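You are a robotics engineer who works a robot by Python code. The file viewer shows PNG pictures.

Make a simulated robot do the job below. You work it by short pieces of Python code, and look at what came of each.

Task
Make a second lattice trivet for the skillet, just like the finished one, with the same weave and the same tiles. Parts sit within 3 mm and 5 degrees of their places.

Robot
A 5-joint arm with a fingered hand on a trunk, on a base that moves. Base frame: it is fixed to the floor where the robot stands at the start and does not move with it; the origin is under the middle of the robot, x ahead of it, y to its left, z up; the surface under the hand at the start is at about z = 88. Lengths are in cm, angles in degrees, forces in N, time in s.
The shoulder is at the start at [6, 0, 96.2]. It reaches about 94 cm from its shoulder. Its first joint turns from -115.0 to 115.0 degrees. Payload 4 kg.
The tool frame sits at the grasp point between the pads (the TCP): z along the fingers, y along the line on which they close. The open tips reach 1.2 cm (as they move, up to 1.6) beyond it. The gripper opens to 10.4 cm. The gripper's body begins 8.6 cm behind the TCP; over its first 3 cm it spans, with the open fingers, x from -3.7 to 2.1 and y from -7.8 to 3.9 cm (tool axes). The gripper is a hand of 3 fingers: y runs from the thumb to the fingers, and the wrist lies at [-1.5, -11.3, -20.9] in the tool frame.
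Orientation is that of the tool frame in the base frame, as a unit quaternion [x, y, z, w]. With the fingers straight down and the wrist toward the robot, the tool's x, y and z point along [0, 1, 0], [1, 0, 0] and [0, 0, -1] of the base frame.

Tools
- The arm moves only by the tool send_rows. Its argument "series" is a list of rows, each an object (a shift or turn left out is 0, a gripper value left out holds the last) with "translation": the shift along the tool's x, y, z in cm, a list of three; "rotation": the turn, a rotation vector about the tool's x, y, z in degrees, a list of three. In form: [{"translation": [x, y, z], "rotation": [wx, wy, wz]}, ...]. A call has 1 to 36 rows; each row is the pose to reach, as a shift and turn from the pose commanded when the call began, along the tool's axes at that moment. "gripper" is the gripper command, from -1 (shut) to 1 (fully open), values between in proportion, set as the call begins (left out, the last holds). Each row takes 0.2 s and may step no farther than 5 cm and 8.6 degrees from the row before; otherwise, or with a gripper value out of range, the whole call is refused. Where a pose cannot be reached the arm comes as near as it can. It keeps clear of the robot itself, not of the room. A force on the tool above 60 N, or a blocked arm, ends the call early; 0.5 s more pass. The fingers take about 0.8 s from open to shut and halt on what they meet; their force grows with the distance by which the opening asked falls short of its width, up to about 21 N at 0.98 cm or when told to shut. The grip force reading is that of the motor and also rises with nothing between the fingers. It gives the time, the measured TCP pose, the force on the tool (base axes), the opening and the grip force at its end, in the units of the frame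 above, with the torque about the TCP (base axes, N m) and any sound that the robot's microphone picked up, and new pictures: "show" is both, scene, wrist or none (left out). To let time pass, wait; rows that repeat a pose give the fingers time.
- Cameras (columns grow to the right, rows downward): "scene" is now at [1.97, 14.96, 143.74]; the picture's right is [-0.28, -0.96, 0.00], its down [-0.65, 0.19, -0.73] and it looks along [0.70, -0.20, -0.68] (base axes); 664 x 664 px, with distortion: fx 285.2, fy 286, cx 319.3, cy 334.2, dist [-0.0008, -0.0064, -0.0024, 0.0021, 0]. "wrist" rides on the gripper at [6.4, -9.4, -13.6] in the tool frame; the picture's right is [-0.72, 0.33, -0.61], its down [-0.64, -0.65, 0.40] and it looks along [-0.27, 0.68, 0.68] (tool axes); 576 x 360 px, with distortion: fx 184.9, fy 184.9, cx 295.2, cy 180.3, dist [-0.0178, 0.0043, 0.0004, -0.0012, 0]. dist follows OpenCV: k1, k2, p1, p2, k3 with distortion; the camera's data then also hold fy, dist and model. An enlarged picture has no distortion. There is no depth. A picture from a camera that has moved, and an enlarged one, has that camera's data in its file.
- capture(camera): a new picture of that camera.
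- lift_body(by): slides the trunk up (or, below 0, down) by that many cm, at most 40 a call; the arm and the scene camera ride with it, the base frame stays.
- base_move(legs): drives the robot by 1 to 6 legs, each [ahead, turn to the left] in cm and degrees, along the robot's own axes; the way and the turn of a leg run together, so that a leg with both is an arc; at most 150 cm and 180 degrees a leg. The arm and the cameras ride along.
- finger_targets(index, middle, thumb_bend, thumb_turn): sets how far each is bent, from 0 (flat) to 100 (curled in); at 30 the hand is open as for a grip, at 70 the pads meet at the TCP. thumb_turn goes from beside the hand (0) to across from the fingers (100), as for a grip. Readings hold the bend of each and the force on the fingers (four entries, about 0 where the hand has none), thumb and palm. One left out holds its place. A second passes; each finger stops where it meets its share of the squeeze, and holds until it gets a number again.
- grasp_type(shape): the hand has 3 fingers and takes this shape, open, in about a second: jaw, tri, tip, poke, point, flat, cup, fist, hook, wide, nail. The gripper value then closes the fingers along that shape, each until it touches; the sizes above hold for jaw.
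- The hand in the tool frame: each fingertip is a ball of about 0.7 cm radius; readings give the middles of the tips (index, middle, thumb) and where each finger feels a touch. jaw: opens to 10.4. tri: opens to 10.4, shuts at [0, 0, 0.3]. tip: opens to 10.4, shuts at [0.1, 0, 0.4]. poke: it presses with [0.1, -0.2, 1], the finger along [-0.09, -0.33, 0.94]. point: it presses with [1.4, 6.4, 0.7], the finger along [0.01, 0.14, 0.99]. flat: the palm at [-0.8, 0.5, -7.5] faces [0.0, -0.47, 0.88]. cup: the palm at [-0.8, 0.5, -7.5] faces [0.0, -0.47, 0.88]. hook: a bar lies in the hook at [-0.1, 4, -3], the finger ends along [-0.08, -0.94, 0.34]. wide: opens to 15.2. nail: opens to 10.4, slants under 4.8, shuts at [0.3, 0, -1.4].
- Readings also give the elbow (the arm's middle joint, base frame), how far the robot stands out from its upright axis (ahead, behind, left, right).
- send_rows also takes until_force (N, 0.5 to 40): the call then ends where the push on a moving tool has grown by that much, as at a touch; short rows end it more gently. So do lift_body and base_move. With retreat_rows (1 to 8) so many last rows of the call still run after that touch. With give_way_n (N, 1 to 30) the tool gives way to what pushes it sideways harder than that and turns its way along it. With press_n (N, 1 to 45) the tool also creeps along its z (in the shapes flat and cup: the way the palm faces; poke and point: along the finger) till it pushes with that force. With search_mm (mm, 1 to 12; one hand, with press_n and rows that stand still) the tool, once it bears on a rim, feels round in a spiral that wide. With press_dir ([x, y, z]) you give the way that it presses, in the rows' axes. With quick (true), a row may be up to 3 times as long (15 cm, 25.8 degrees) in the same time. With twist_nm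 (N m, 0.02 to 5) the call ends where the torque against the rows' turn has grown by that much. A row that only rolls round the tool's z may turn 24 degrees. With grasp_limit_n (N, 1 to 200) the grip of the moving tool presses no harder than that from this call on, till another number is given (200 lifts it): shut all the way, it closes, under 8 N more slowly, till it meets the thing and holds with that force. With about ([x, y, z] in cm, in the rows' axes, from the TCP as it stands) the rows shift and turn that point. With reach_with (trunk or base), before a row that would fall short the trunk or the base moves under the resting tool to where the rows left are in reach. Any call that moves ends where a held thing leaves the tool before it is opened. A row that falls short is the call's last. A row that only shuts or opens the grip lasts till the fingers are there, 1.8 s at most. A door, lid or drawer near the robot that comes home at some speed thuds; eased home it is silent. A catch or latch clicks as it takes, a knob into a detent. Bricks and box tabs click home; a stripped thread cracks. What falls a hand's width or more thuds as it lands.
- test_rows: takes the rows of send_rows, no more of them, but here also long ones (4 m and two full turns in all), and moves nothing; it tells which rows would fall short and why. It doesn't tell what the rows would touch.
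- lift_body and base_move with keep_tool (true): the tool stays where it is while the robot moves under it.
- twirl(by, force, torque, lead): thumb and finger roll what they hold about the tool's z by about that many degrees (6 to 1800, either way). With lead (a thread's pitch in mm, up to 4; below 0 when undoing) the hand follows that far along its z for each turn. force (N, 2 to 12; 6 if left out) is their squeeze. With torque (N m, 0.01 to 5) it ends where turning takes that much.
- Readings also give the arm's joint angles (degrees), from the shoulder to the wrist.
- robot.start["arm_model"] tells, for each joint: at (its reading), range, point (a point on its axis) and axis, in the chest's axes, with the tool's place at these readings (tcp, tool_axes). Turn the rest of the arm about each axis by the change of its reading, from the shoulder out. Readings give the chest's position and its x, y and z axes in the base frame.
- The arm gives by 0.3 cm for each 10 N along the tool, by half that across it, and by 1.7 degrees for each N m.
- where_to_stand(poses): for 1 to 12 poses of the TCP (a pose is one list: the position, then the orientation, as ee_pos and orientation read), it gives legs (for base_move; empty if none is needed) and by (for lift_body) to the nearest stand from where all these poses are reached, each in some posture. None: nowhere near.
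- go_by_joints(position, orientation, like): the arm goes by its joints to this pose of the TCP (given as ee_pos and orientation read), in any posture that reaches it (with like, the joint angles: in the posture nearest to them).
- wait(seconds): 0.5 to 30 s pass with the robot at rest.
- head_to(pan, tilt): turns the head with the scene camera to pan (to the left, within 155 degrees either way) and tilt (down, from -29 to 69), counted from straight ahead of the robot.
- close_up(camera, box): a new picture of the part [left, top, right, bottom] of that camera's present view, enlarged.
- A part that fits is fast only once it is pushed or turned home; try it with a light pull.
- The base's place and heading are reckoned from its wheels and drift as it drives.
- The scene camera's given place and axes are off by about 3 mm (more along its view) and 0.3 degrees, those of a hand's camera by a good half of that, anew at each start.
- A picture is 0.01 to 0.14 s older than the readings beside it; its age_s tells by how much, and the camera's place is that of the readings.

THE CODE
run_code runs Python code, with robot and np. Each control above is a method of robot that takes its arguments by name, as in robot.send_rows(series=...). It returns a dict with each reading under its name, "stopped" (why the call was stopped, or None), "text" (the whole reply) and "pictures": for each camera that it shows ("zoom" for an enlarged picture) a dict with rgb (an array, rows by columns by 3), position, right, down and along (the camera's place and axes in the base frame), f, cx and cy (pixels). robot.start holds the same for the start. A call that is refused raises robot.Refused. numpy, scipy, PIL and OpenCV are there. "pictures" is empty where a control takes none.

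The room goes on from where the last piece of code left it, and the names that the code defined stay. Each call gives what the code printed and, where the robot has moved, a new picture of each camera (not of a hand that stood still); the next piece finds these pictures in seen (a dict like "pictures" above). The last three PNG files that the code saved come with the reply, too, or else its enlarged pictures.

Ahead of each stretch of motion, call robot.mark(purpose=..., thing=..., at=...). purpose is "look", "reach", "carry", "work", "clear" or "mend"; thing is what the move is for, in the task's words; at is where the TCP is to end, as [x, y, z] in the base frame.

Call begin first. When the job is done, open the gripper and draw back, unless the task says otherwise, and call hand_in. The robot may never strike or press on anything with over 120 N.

Request:
begin()

```text
The code runs in /workdir/runs/start0.
t: 0.0
ee_pos: [58.2, -34.14, 120.29]
orientation: [0.885, 0.466, -0.001, 0.001]
ft_force: [-0.2, -0.4, 0.0]
ft_torque: [-0.03, -0.01, -0.02]
grip_width: 10.33
grasp_force: 0.0
shape: jaw
bend: [30.0, 30.0, 30.0, 97.0]
finger forces: [0.0, 0.0, 0.0, 0.0, 0.1, 0.0]
fingertips: [[0.62, 5.83, 0.29], [-1.09, 5.86, 0.39], [0.01, -5.84, 0.23]]
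joint angles: [34.6, 29.0, 0.0, 38.3, 0.0, 75.7, -0.2]
elbow: [22.16, -11.33, 124.01]
trunk travel left (down, up): [-47.5, 51.5]
robot x, y, heading: [0.4, 0.24, -0.1]
stands out: [64.5, 28.6, 32.6, 40.1]
chest position: [0.07, -0.02, 96.22]
chest axes: [[1.0, 0.0, 0.0], [0.0, 1.0, 0.0], [0.0, 0.0, 1.0]]
head pan, tilt: [-16.2, 42.9]
at 0 s; pictures: scene, wrist
```

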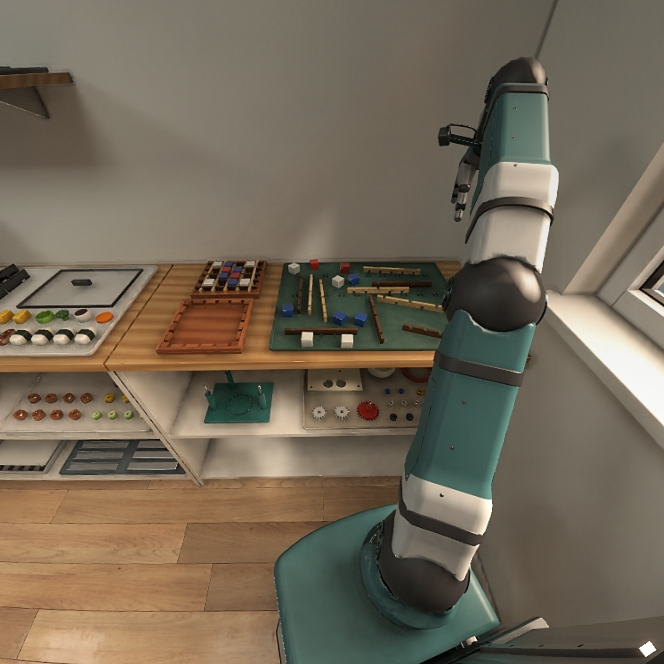

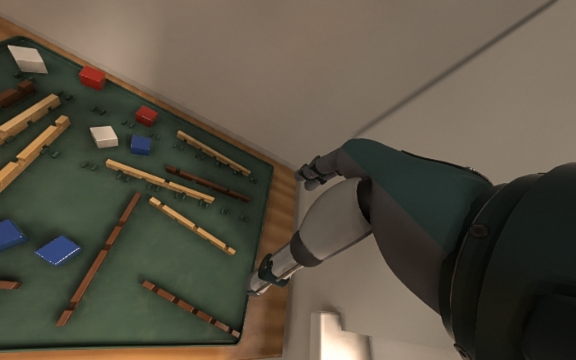

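```python
import json
print(robot.start.keys())
for k,v in robot.start.items():
    if k not in('pictures','text'): print(k, v)
for k,p in robot.start['pictures'].items():
    print(k,{a:(b if a!='rgb' else b.shape) for a,b in p.items()})
from PIL import Image
def save(p,name):
    Image.fromarray(np.asarray(p['rgb']).astype('uint8')).save(name)
Z={}
for n,b in dict(model=[180,235,290,345],frame=[150,270,270,370],mat=[265,235,465,365]).items():
    r=robot.close_up(camera='scene',box=b)
    Z[n]=r['pictures']['zoom']
    print({a:(b if a!='rgb' else b.shape) for a,b in Z[n].items()})
```

```text
dict_keys(['stopped', 'text', 't', 'ee_pos', 'orientation', 'ft_force', 'ft_torque', 'grip_width', 'grasp_force', 'shape', 'bend', 'finger forces', 'fingertips', 'joint angles', 'elbow', 'trunk travel left (down, up)', 'robot x, y, heading', 'stands out', 'chest position', 'chest axes', 'head pan, tilt', 'pictures', 'arm_model'])
stopped None
t 0.0
ee_pos [58.2, -34.14, 120.29]
orientation [0.885, 0.466, -0.001, 0.001]
ft_force [-0.2, -0.4, 0.0]
ft_torque [-0.03, -0.01, -0.02]
grip_width 10.33
grasp_force 0.0
shape jaw
bend [30.0, 30.0, 30.0, 97.0]
finger forces [0.0, 0.0, 0.0, 0.0, 0.1, 0.0]
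fingertips [[0.62, 5.83, 0.29], [-1.09, 5.86, 0.39], [0.01, -5.84, 0.23]]
joint angles [34.6, 29.0, 0.0, 38.3, 0.0, 75.7, -0.2]
elbow [22.16, -11.33, 124.01]
trunk travel left (down, up) [-47.5, 51.5]
robot x, y, heading [0.4, 0.24, -0.1]
stands out [64.5, 28.6, 32.6, 40.1]
chest position [0.07, -0.02, 96.22]
chest axes [[1.0, 0.0, 0.0], [0.0, 1.0, 0.0], [0.0, 0.0, 1.0]]
head pan, tilt [-16.2, 42.9]
arm_model {'at': [34.56, 28.97, 0.0, 38.34, 0.0, 75.69, -0.15], 'range': [[-112.0, 112.0], [-18.0, 155.0], [0.0, 0.0], [2.0, 147.0], [0.0, 0.0], [-115.0, 115.0], [-172.0, 172.0]], 'point': [[6.0, 0.0, -9.99], [6.0, 0.0, 0.01], [10.06, -2.8, 8.91], [22.22, -11.18, 27.89], [29.66, -16.3, 35.71], [47.98, -28.92, 45.02], [51.45, -31.31, 39.43]], 'axis': [[0.0, 0.0, -1.0], [0.5673, 0.8235, 0.0], [0.0, 0.0, 0.0], [0.5673, 0.8235, 0.0], [0.0, 0.0, 0.0], [0.5673, 0.8235, 0.0], [0.4956, -0.3415, -0.7986]], 'slides': [False, False, False, False, False, False, False], 'tcp': [58.17, -34.12, 24.09], 'tool_axes': [[0.5656, 0.8247, -0.0016], [0.8247, -0.5656, 0.0001], [-0.0008, -0.0013, -1.0]]}
scene {'position': array([  1.97,  14.96, 143.74]), 'right': array([-0.2796, -0.9601,  0.    ]), 'down': array([-0.6536,  0.1903, -0.7326]), 'along': array([ 0.7033, -0.2048, -0.6807]), 'f': 285.2, 'cx': 319.3, 'cy': 334.2, 'fy': 286.0, 'dist': array([-0.0008, -0.0064, -0.0024,  0.0021,  0.    ]), 'model': 'radial', 'age_s': 0.035, 'rgb': (664, 664, 3)}
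wrist {'position': array([ 54.05, -23.62, 133.81]), 'right': array([-0.1385, -0.7765,  0.6148]), 'down': array([-0.9016, -0.1581, -0.4027]), 'along': array([ 0.4099, -0.61  , -0.6781]), 'f': 184.9, 'cx': 295.2, 'cy': 180.3, 'fy': 184.9, 'dist': array([-0.0178,  0.0043,  0.0004, -0.0012,  0.    ]), 'model': 'radial', 'age_s': 0.026, 'rgb': (360, 576, 3)}
{'position': array([  1.97,  14.96, 143.74]), 'right': array([-0.2796, -0.9601,  0.    ]), 'down': array([-0.6536,  0.1903, -0.7326]), 'along': array([ 0.7033, -0.2048, -0.6807]), 'f': 1714.0, 'cx': 840.2, 'cy': 595.8, 'age_s': 0.035, 'rgb': (664, 664, 3)}
{'position': array([  1.97,  14.96, 143.74]), 'right': array([-0.2796, -0.9601,  0.    ]), 'down': array([-0.6536,  0.1903, -0.7326]), 'along': array([ 0.7033, -0.2048, -0.6807]), 'f': 1566.1, 'cx': 934.7, 'cy': 408.3, 'age_s': 0.035, 'rgb': (664, 664, 3)}
{'position': array([  1.97,  14.96, 143.74]), 'right': array([-0.2796, -0.9601,  0.    ]), 'down': array([-0.6536,  0.1903, -0.7326]), 'along': array([ 0.7033, -0.2048, -0.6807]), 'f': 948.0, 'cx': 180.7, 'cy': 444.7, 'age_s': 0.035, 'rgb': (664, 664, 3)}
at 0 s; pictures: 002_zoom.png, 003_zoom.png, 004_zoom.png
```

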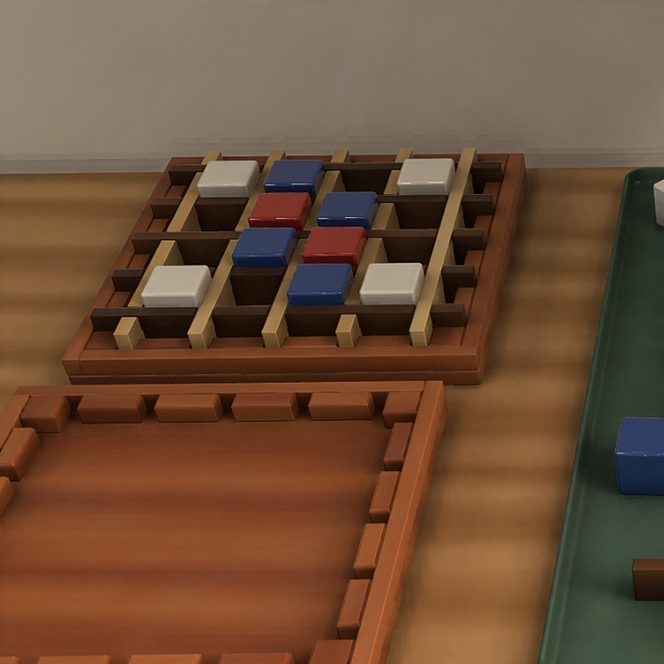

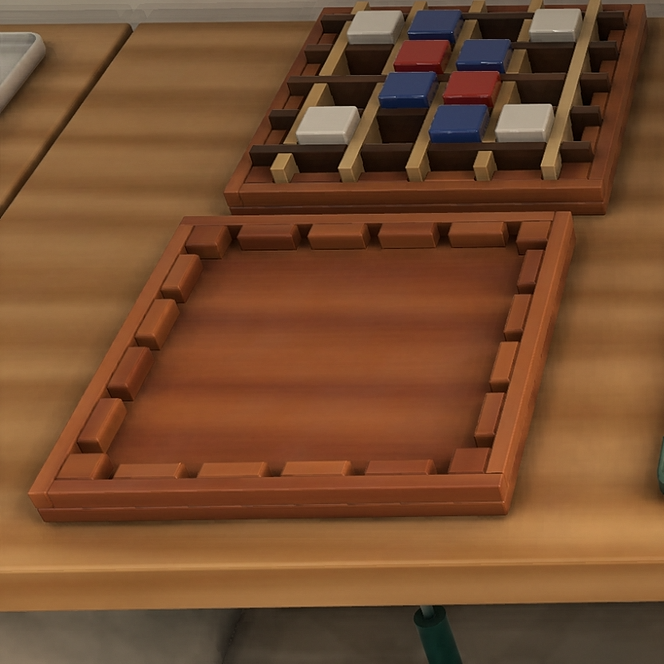

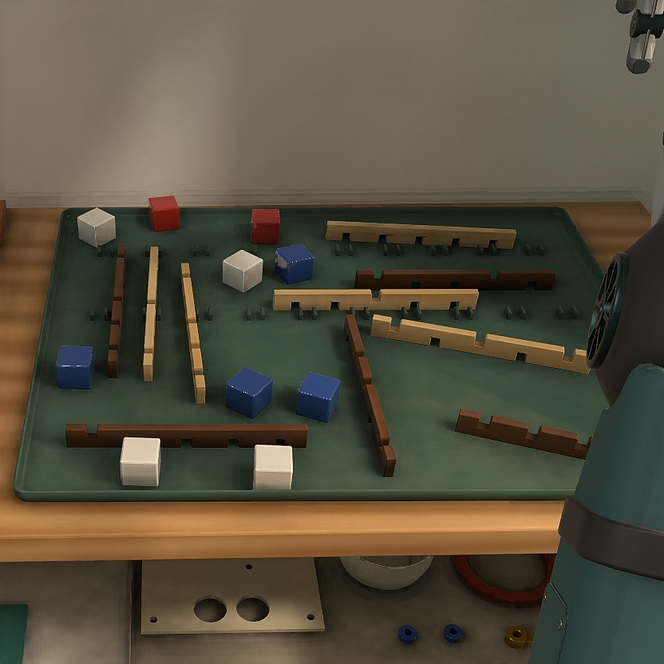

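```python
for n,b in dict(model2=[188,242,272,326],m1=[275,250,345,320],m2=[340,245,440,345]).items():
    r=robot.close_up(camera='scene',box=b)
    Z[n]=r['pictures']['zoom']
    print({a:(b if a!='rgb' else b.shape) for a,b in Z[n].items()})
```

```text
{'position': array([  1.97,  14.96, 143.74]), 'right': array([-0.2796, -0.9601,  0.    ]), 'down': array([-0.6536,  0.1903, -0.7326]), 'along': array([ 0.7033, -0.2048, -0.6807]), 'f': 2244.9, 'cx': 1036.6, 'cy': 725.0, 'age_s': 0.035, 'rgb': (664, 664, 3)}
{'position': array([  1.97,  14.96, 143.74]), 'right': array([-0.2796, -0.9601,  0.    ]), 'down': array([-0.6536,  0.1903, -0.7326]), 'along': array([ 0.7033, -0.2048, -0.6807]), 'f': 2705.3, 'cx': 420.3, 'cy': 796.7, 'age_s': 0.035, 'rgb': (664, 664, 3)}
{'position': array([  1.97,  14.96, 143.74]), 'right': array([-0.2796, -0.9601,  0.    ]), 'down': array([-0.6536,  0.1903, -0.7326]), 'along': array([ 0.7033, -0.2048, -0.6807]), 'f': 1896.2, 'cx': -137.1, 'cy': 590.7, 'age_s': 0.035, 'rgb': (664, 664, 3)}
at 0 s; pictures: 005_zoom.png, 006_zoom.png, 007_zoom.png
```

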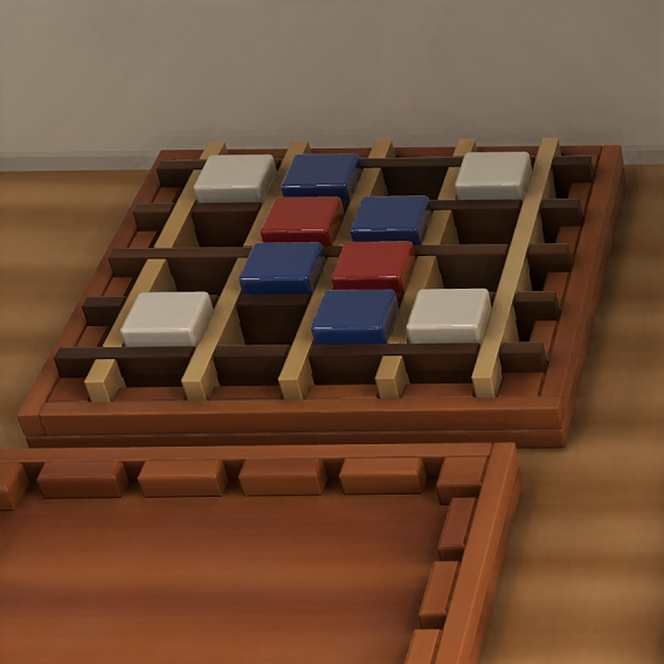

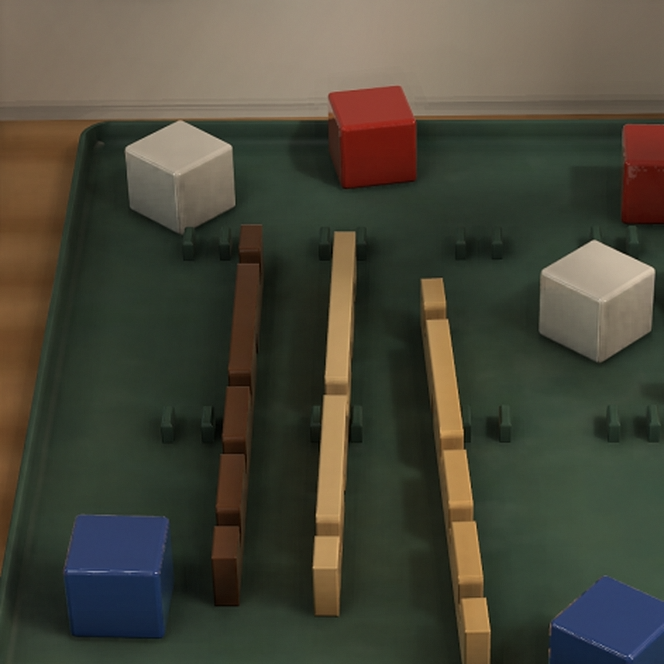

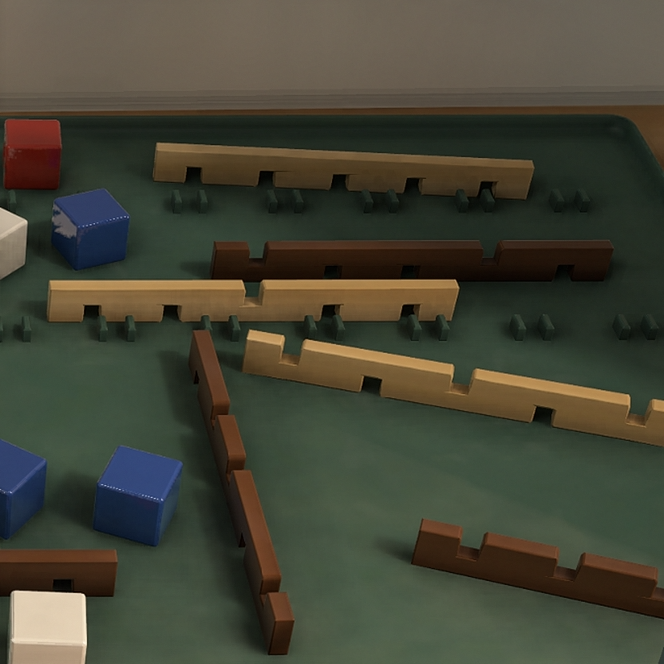

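```python
import cv2
from scipy.spatial.transform import Rotation as Rot
np.set_printoptions(precision=2,suppress=True,linewidth=160)
def Kd(p):
    K=np.array([[p['f'],0,p['cx']],[0,p.get('fy',p['f']),p['cy']],[0,0,1.]])
    d=np.array(p.get('dist',np.zeros(5)),float)
    return K,d
def Rc(p):
    R=np.array([p['right'],p['down'],p['along']],float)
    u,s,vt=np.linalg.svd(R); return u@vt
def ray(p,uv):
    K,d=Kd(p)
    n=cv2.undistortPoints(np.array(uv,float).reshape(-1,1,2),K,d).reshape(-1,2)
    v=np.c_[n,np.ones(len(n))]@Rc(p)
    return v/np.linalg.norm(v,axis=1,keepdims=True)
def onz(p,uv,z):
    v=ray(p,uv); o=np.array(p['position'],float)
    t=(z-o[2])/v[:,2]
    return o+v*t[:,None]
def proj(p,P):
    P=np.array(P,float).reshape(-1,3)
    K,d=Kd(p); c=(P-np.array(p['position']))@Rc(p).T
    x=c[:,0]/c[:,2]; y=c[:,1]/c[:,2]; r2=x*x+y*y
    k=1+d[0]*r2+d[1]*r2**2+d[4]*r2**3
    xd=x*k+2*d[2]*x*y+d[3]*(r2+2*x*x); yd=y*k+d[2]*(r2+2*y*y)+2*d[3]*x*y
    return np.c_[K[0,0]*xd+K[0,2],K[1,1]*yd+K[1,2]]
def rect(p,z,x0,x1,y0,y1,s=30):
    xs=np.arange(x1,x0,-1/s); ys=np.arange(y1,y0,-1/s)
    X,Y=np.meshgrid(xs,ys,indexing='ij')
    uv=proj(p,np.c_[X.ravel(),Y.ravel(),np.full(X.size,z)]).reshape(*X.shape,2).astype('float32')
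    return cv2.remap(np.asarray(p['rgb']).astype('uint8'),uv[...,0],uv[...,1],cv2.INTER_CUBIC)
def sv(a,n): Image.fromarray(np.asarray(a).astype('uint8')).save(n)
def gam(a,g=0.6): return (255*(np.asarray(a)/255.)**g).astype('uint8')
p=Z['frame']
print(onz(p,[[182,216],[571,212],[509,487],[28,492]],90.3))
print(onz(p,[[508,514],[44,521]],88))
p=Z['model2']
print(onz(p,[[160,151],[623,146],[566,410],[18,416]],90.3))
S0=robot.start['pictures']['scene']; W0=robot.start['pictures']['wrist']
print('table front',onz(S0,[[0,357],[200,357],[430,354]],88)); print('table back',onz(S0,[[0,264],[180,263],[460,262]],88))
print('floor',onz(S0,[[200,485],[400,476],[0,488]],0))
r=robot.close_up(camera='scene',box=[192,250,272,305]); Z['model3']=r['pictures']['zoom']
a=gam(Z['model3']['rgb'],0.6); sv(cv2.resize(a,None,fx=2,fy=2,interpolation=cv2.INTER_CUBIC),'a.png')
r=robot.close_up(camera='scene',box=[275,285,375,360]); Z['m3']=r['pictures']['zoom']
sv(cv2.resize(gam(Z['m3']['rgb'],0.7),None,fx=1.5,fy=1.5,interpolation=cv2.INTER_CUBIC),'b.png')
r=robot.close_up(camera='wrist',box=[40,100,300,360]); Z['w1']=r['pictures']['zoom']
sv(cv2.resize(gam(Z['w1']['rgb'],0.7),None,fx=1.5,fy=1.5,interpolation=cv2.INTER_CUBIC),'c.png')
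```

```text
[[85.01 36.06 90.3 ]
 [79.12 14.44 90.3 ]
 [57.57 19.86 90.3 ]
 [63.61 41.78 90.3 ]]
[[58.11 20.27 88.  ]
 [63.93 41.93 88.  ]]
[[108.07  28.11  90.3 ]
 [102.31   6.59  90.3 ]
 [ 80.91  12.16  90.3 ]
 [ 86.77  33.82  90.3 ]]
table front [[ 74.6   83.1   88.  ]
 [ 59.86  31.05  88.  ]
 [ 43.84 -27.97  88.  ]]
table back [[133.81 109.01  88.  ]
 [114.08  39.36  88.  ]
 [ 83.88 -66.33  88.  ]]
floor [[ 65.62  55.44   0.  ]
 [ 43.09 -37.53   0.  ]
 [ 89.45 148.12   0.  ]]
at 0 s; pictures: a.png, b.png, c.png
```

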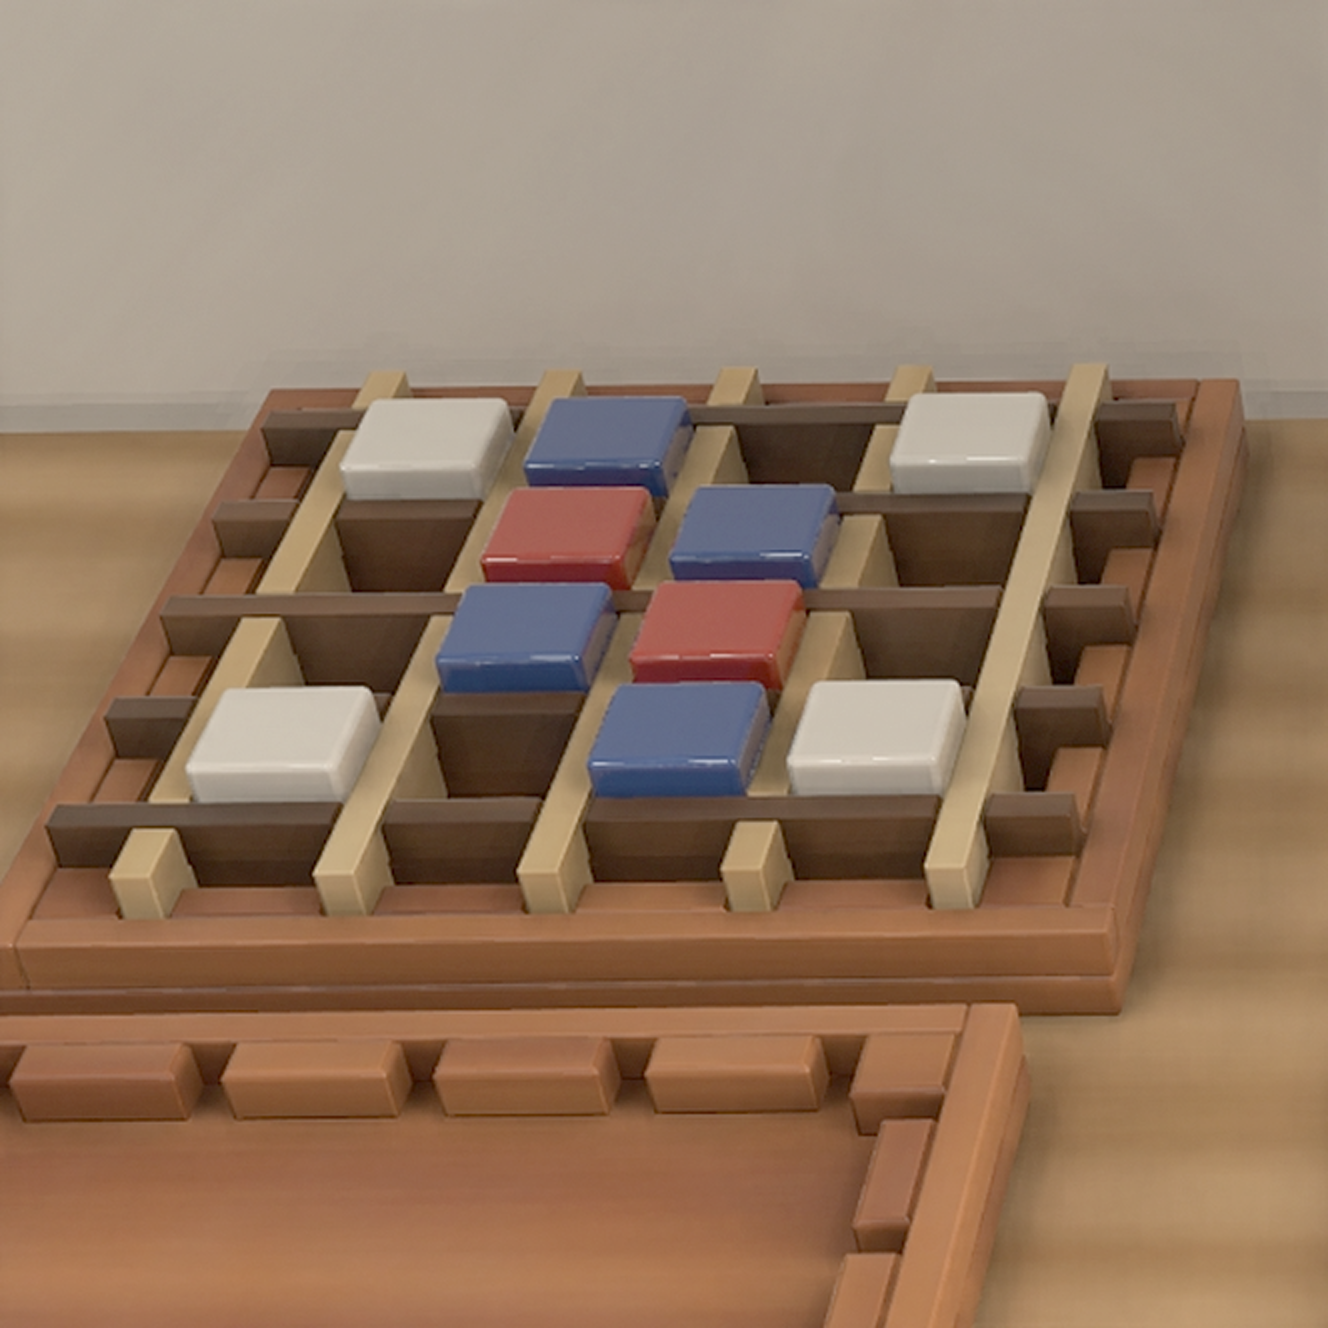

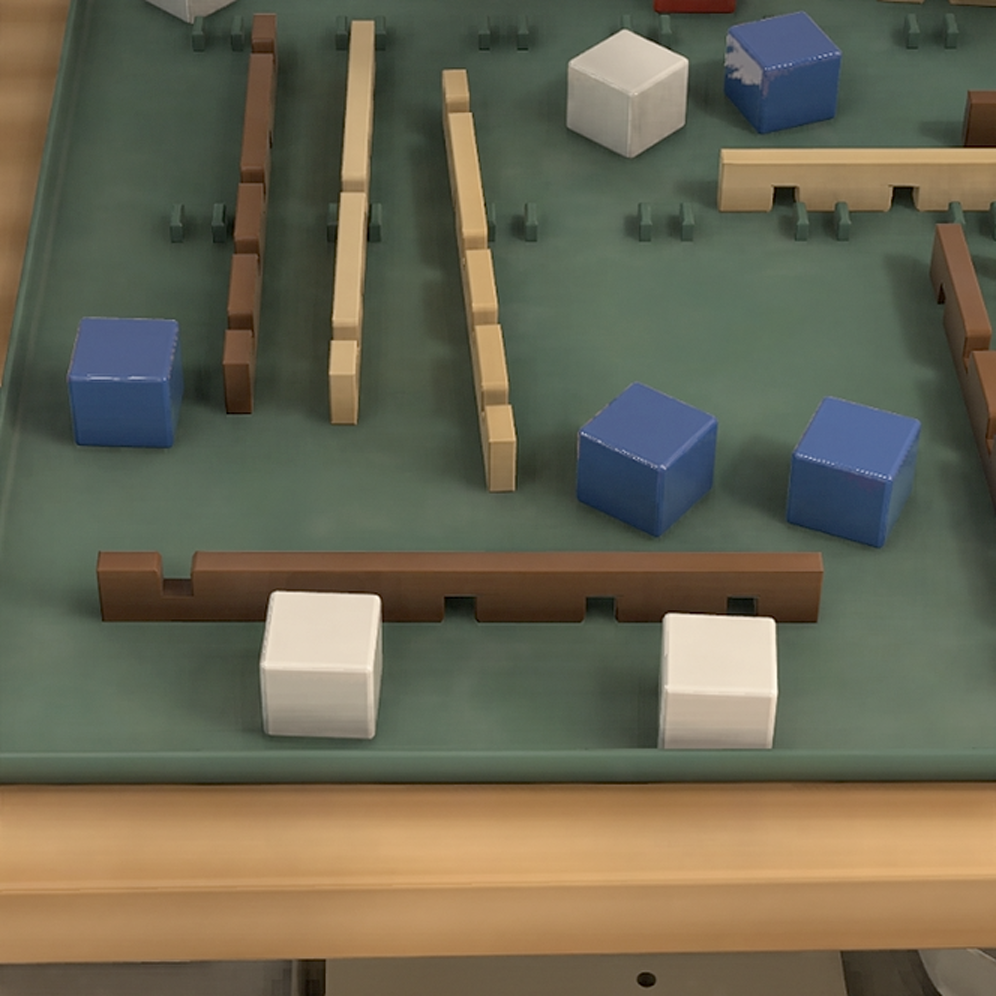

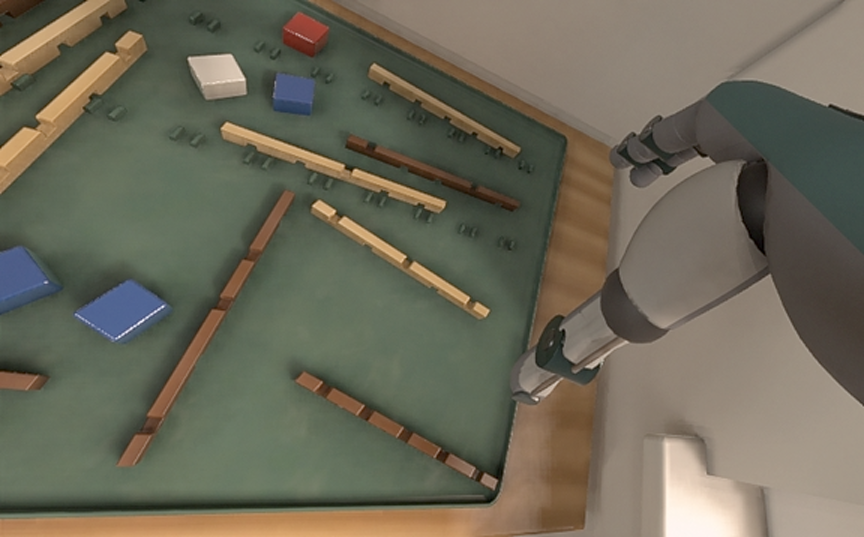

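```python
TA=np.radians(-15.3)
U=np.array([np.cos(TA),np.sin(TA),0]); V=np.array([-np.sin(TA),np.cos(TA),0]); ZZ=np.array([0,0,1.])
def uv_(P): P=np.array(P,float); return np.stack([P@U,P@V,P[...,2]],-1)
def xy_(Q): Q=np.array(Q,float); return Q[...,0:1]*U+Q[...,1:2]*V+Q[...,2:3]*ZZ
def tri(obs):
    A=np.zeros((3,3)); b=np.zeros(3); L=[]
    for p,px in obs:
        v=ray(p,[px])[0]; o=np.array(p['position']); M=np.eye(3)-np.outer(v,v); A+=M; b+=M@o; L.append((M,o))
    X=np.linalg.solve(A,b); return X,[round(float(np.linalg.norm(M@(X-o))),2) for M,o in L]
# fresh pictures of the mat in 4 tiles, and the wrist view in tiles
for n,b in dict(t1=[278,255,358,335],t2=[345,255,425,335],t3=[370,280,450,360],t4=[278,285,358,365]).items():
    Z[n]=robot.close_up(camera='scene',box=b)['pictures']['zoom']
for n,b in dict(wa=[130,180,260,350],wb=[90,100,260,230]).items():
    Z[n]=robot.close_up(camera='wrist',box=b)['pictures']['zoom']
def big(p,s=2,g=0.7): return cv2.resize(gam(p['rgb'],g),None,fx=s,fy=s,interpolation=cv2.INTER_CUBIC)
sv(big(Z['t3']),'a.png'); sv(big(Z['wa']),'b.png'); sv(big(Z['t2']),'c.png')
print(Z['wa']['rgb'].shape)
import importlib
for m in ['mujoco','numba','matplotlib','skimage']:
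    print(m, importlib.util.find_spec(m) is not None)
```

```text
(358, 576, 3)
mujoco True
numba False
matplotlib False
skimage False
at 0 s; pictures: a.png, b.png, c.png
```

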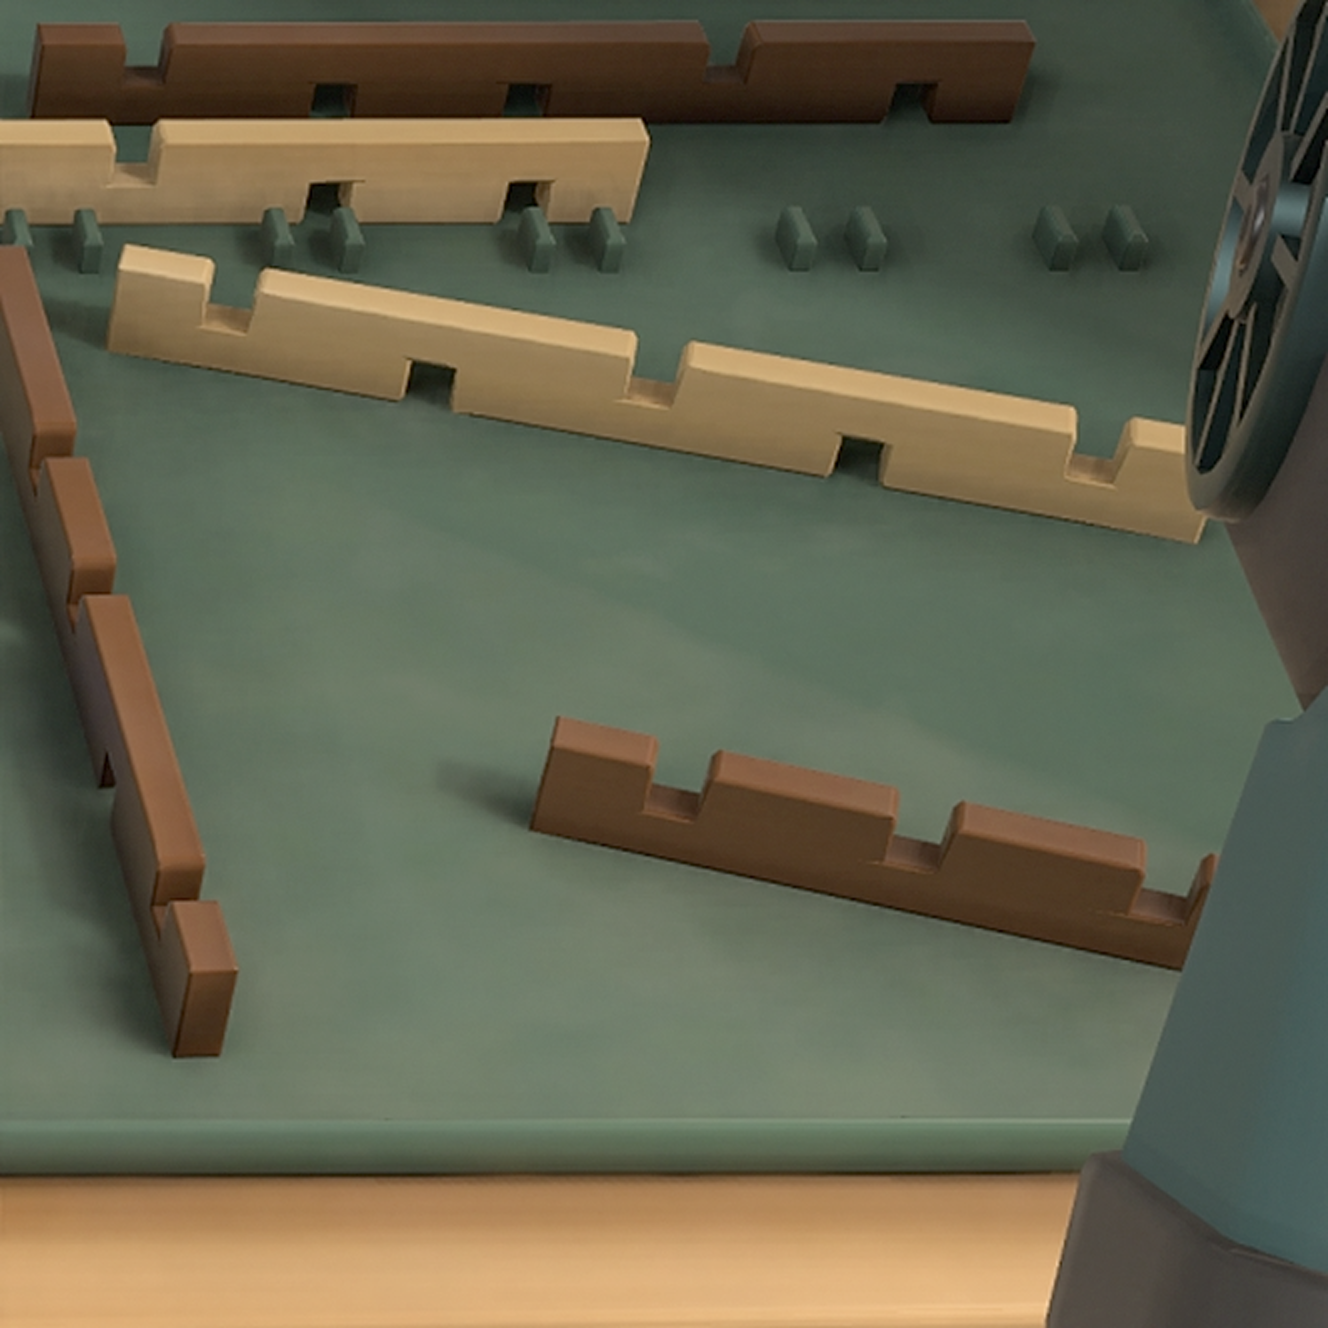

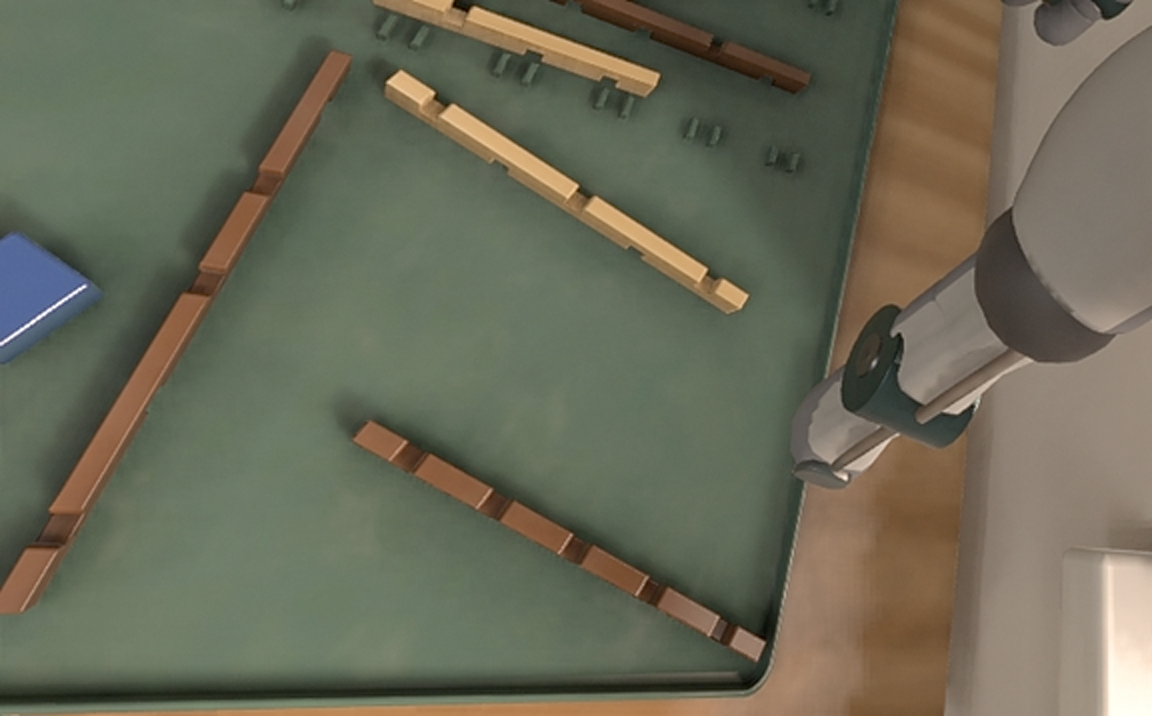

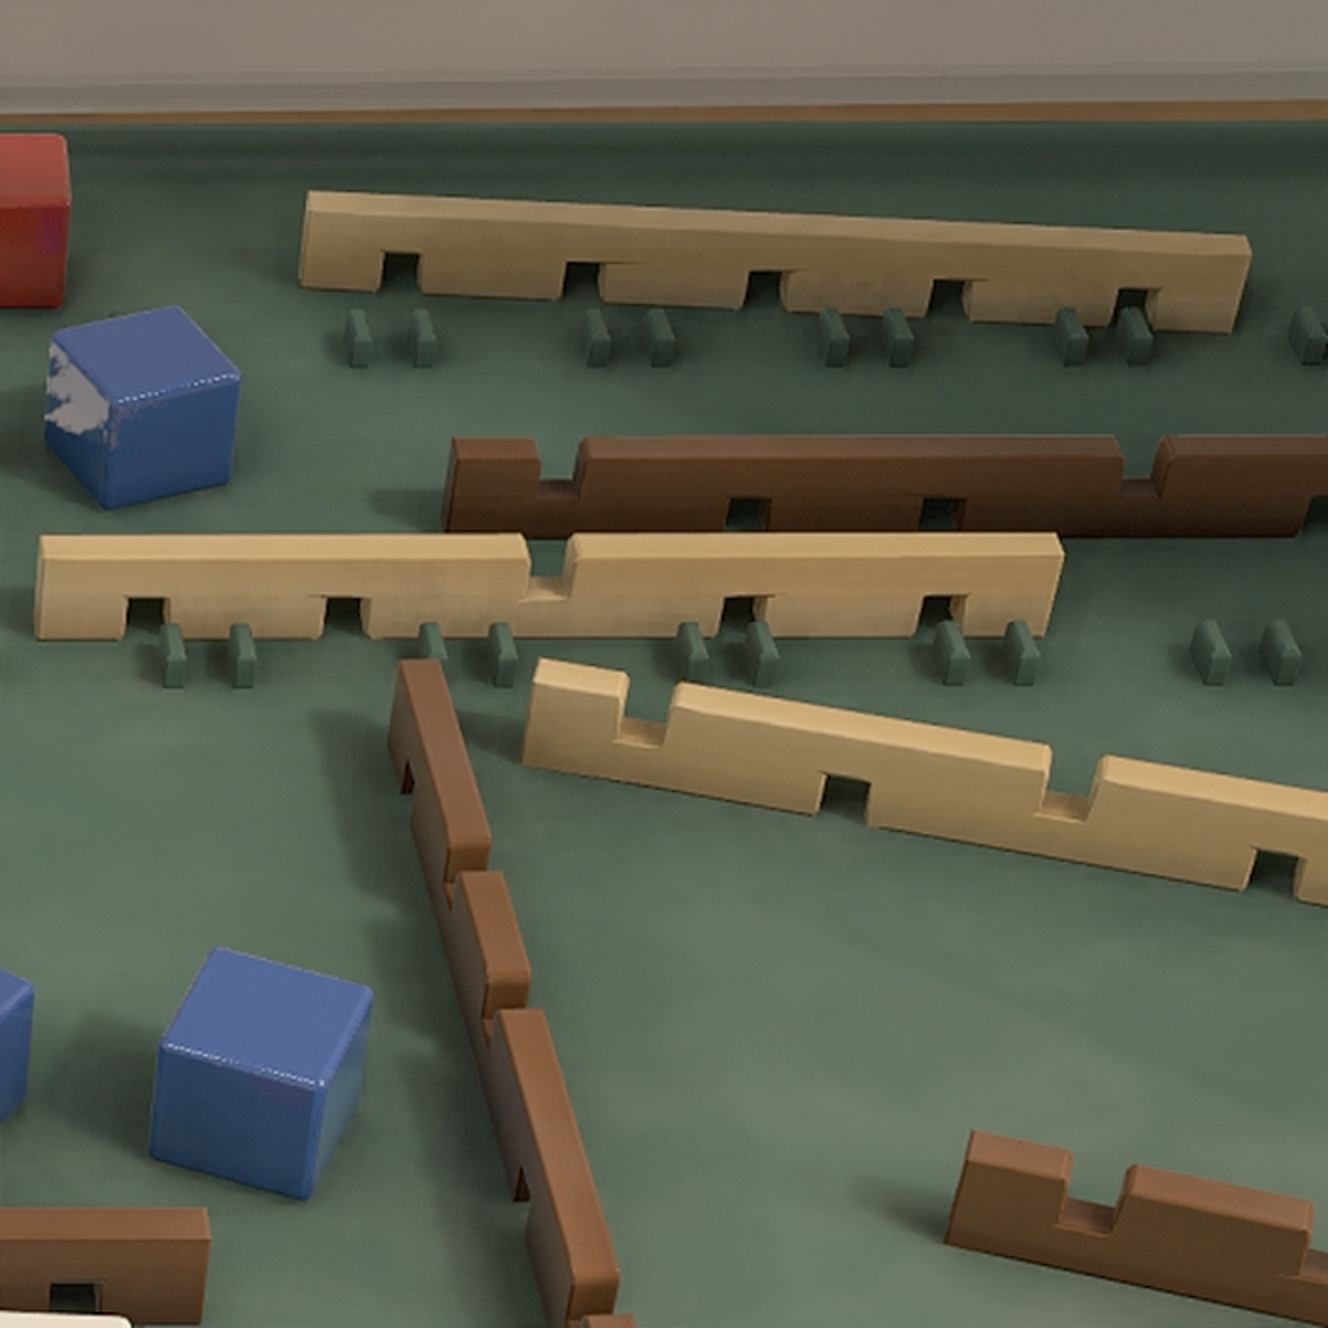

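```python
def h(px): return (np.array(px,float)+0.5)/2-0.5
T3,WA,T2=Z['t3'],Z['wa'],Z['t2']
pairs={'D2 left far top':([557,716],[370,420]),'D2 left near top':([551,741],[356,435]),
'L1 left far top':([124,245],[401,70]),'L1 left near top':([118,268],[387,84]),
'L2 right far top':([642,119],[660,73]),'D5 right far top':([1027,20],[810,73]),
'D1 near right top':([237,968],[22,610]),'D1 far right top':([27,246],[351,56])}
for k,(a,b) in pairs.items():
    X,e=tri([(T3,h(a)),(WA,h(b))]); print(k,X,uv_(X),e)
# strip height from vertical edge
def vh(p,top,bot,zb):
    B=onz(p,[bot],zb)[0]; zs=np.linspace(zb,zb+4,401)
    e=[np.linalg.norm(proj(p,[B[0],B[1],z])[0]-top) for z in zs]; return zs[np.argmin(e)]-zb,min(e)
print(vh(T3,h([190,972]),h([174,1056]),88.3),vh(T3,h([118,268]),h([107,350]),88.3),vh(T2,h([40,558]),h([35,638]),88.3))
print('cube',vh(T2,h([322,1082]),h([307,1198]),88.3))
P=onz(T2,h([[35,638],[1046,635],[123,638],[170,638],[322,637],[370,637],[712,636],[758,636],[911,635],[957,635]]),88.3); print(uv_(P))
P=onz(T3,h([[174,1056],[221,1056]]),88.3); print(np.linalg.norm(P[0]-P[1]))
P=onz(T2,h([[149,1157],[307,1198]]),88.3); print('cube side',np.linalg.norm(P[0]-P[1]))
```

```text
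D2 left far top [ 55.01 -25.62  90.19] [ 59.82 -10.19  90.19] [0.06, 0.06]
D2 left near top [ 54.54 -25.26  90.1 ] [59.27 -9.97 90.1 ] [0.07, 0.07]
L1 left far top [ 70.07 -24.43  90.14] [74.03 -5.08 90.14] [0.02, 0.02]
L1 left near top [ 69.33 -23.99  90.17] [73.2  -4.85 90.17] [0.01, 0.01]
L2 right far top [ 71.15 -36.25  90.17] [ 78.2  -16.19  90.17] [0.06, 0.06]
D5 right far top [ 72.14 -45.66  90.21] [ 81.63 -25.    90.21] [0.1, 0.1]
D1 near right top [ 50.85 -17.54  90.15] [53.68 -3.5  90.15] [0.08, 0.08]
D1 far right top [ 70.49 -22.53  90.22] [73.94 -3.13 90.22] [0.05, 0.05]
(np.float64(1.9200000000000017), np.float64(0.6131681181694998)) (np.float64(1.9399999999999977), np.float64(1.3591781250217663)) (np.float64(1.9300000000000068), np.float64(0.6870338878122528))
cube (np.float64(2.6700000000000017), np.float64(0.6371911068165019))
[[ 77.54   4.31  88.3 ]
 [ 77.31 -16.22  88.3 ]
 [ 77.51   2.53  88.3 ]
 [ 77.5    1.58  88.3 ]
 [ 77.48  -1.51  88.3 ]
 [ 77.46  -2.49  88.3 ]
 [ 77.39  -9.43  88.3 ]
 [ 77.37 -10.36  88.3 ]
 [ 77.36 -13.48  88.3 ]
 [ 77.34 -14.41  88.3 ]]
0.7795223230033108
cube side 2.9058918276343757
at 0 s; pictures: none, as the robot has not moved
```

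```python
Z['h1']=robot.close_up(camera='scene',box=[415,115,525,225])['pictures']['zoom']
Z['h2']=robot.close_up(camera='wrist',box=[230,100,430,300])['pictures']['zoom']
sv(big(Z['h1'],1.5,0.6),'a.png'); sv(big(Z['h2'],2,0.6),'b.png')
print([m for m in dir(robot) if not m.startswith('_')])
```

```text
['Refused', 'start']
at 0 s; pictures: a.png, b.png
```

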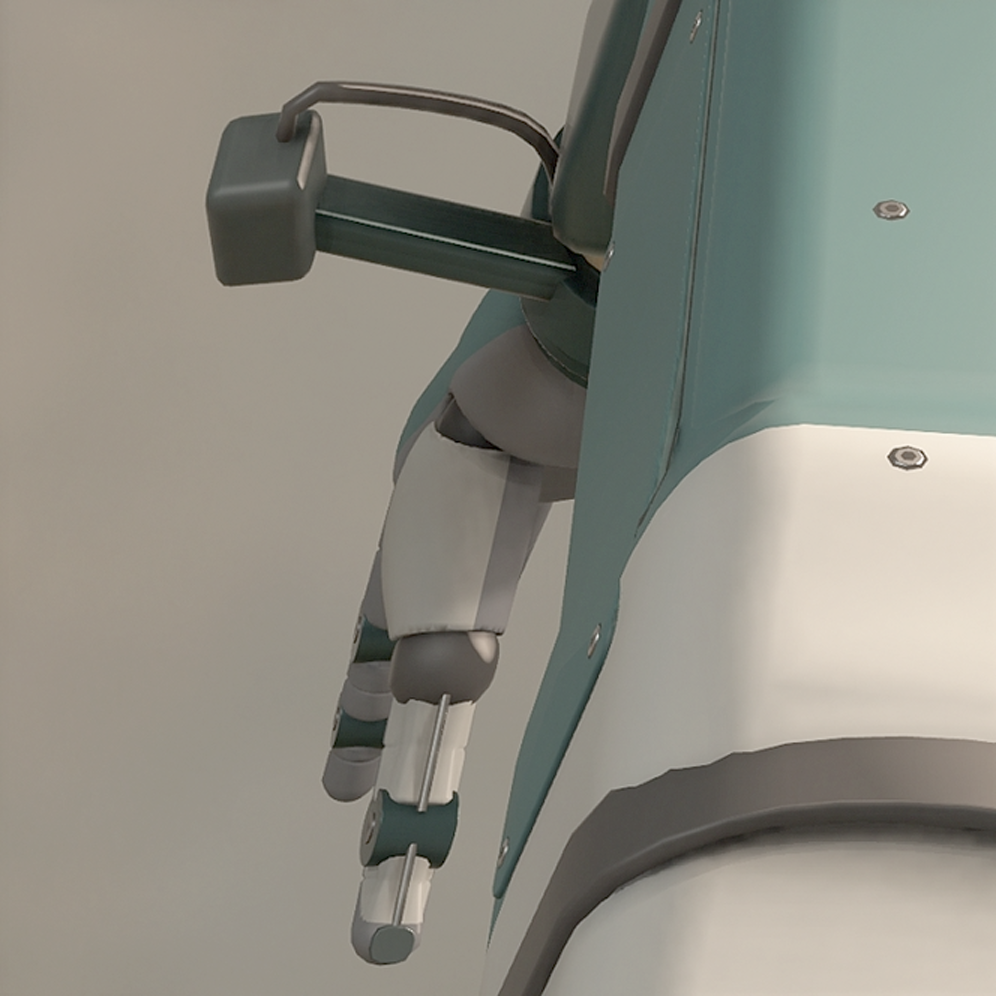

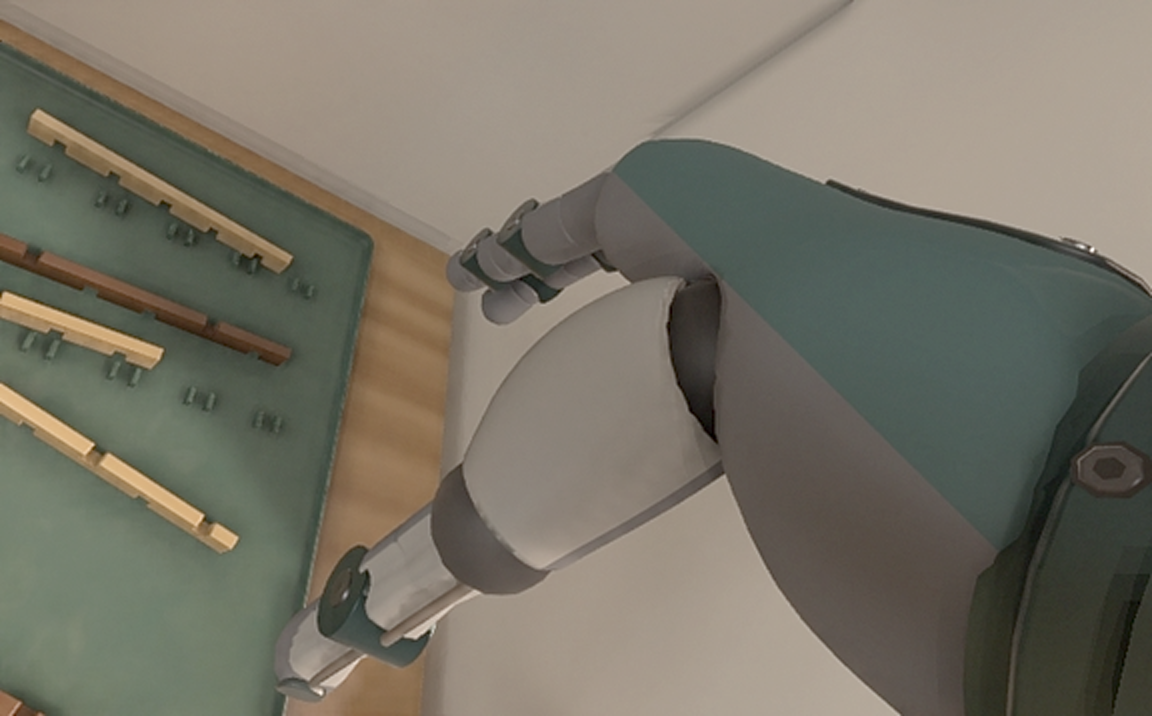

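```python
AM=robot.start['arm_model']
LOG=[]
def show(r,keys=('stopped','t','ee_pos','orientation','ft_force','ft_torque','grip_width','grasp_force','bend','finger forces','fingertips','joint angles','chest position')):
    print({k:r.get(k) for k in keys})
robot.mark(purpose='look',thing='finger reach for pinching a strip',at=[58.2,-34.14,120.29])
r=robot.finger_targets(index=78,middle=55,thumb_bend=55); LOG.append(r)
print(r['text'])
Z['h1']=robot.close_up(camera='scene',box=[425,150,505,230])['pictures']['zoom']
Z['h2']=robot.close_up(camera='wrist',box=[230,130,400,280])['pictures']['zoom']
sv(big(Z['h1'],1.5,0.6),'a.png'); sv(big(Z['h2'],2,0.6),'b.png')
```

```text
t: 1.3
ee_pos: [58.2, -34.14, 120.29]
orientation: [0.885, 0.466, -0.001, 0.001]
ft_force: [0.1, 0.0, 0.6]
mean force: [0.08, 0.01, 0.1]
ft_torque: [-0.02, 0.02, -0.02]
grip_width: 2.35
grasp_force: 0.0
shape: fingers
bend: [68.0, 55.0, 55.0, 98.0]
finger forces: [0.1, 0.0, 0.0, 0.1, 0.1, 0.1]
fingertips: [[0.7, 1.09, 0.29], [-1.19, 2.67, 0.42], [0.42, -2.85, 0.31]]
joint angles: [34.6, 29.0, 0.0, 38.3, 0.0, 75.7, -0.2]
elbow: [22.16, -11.33, 124.01]
trunk travel left (down, up): [-47.5, 51.5]
robot x, y, heading: [0.4, 0.24, -0.1]
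stands out: [63.2, 28.6, 32.6, 39.3]
chest position: [0.07, -0.02, 96.22]
chest axes: [[1.0, 0.0, 0.0], [0.0, 1.0, 0.0], [0.0, 0.0, 1.0]]
head pan, tilt: [-16.2, 42.9]
at 1 s; pictures: scene, wrist, a.png, b.png
```

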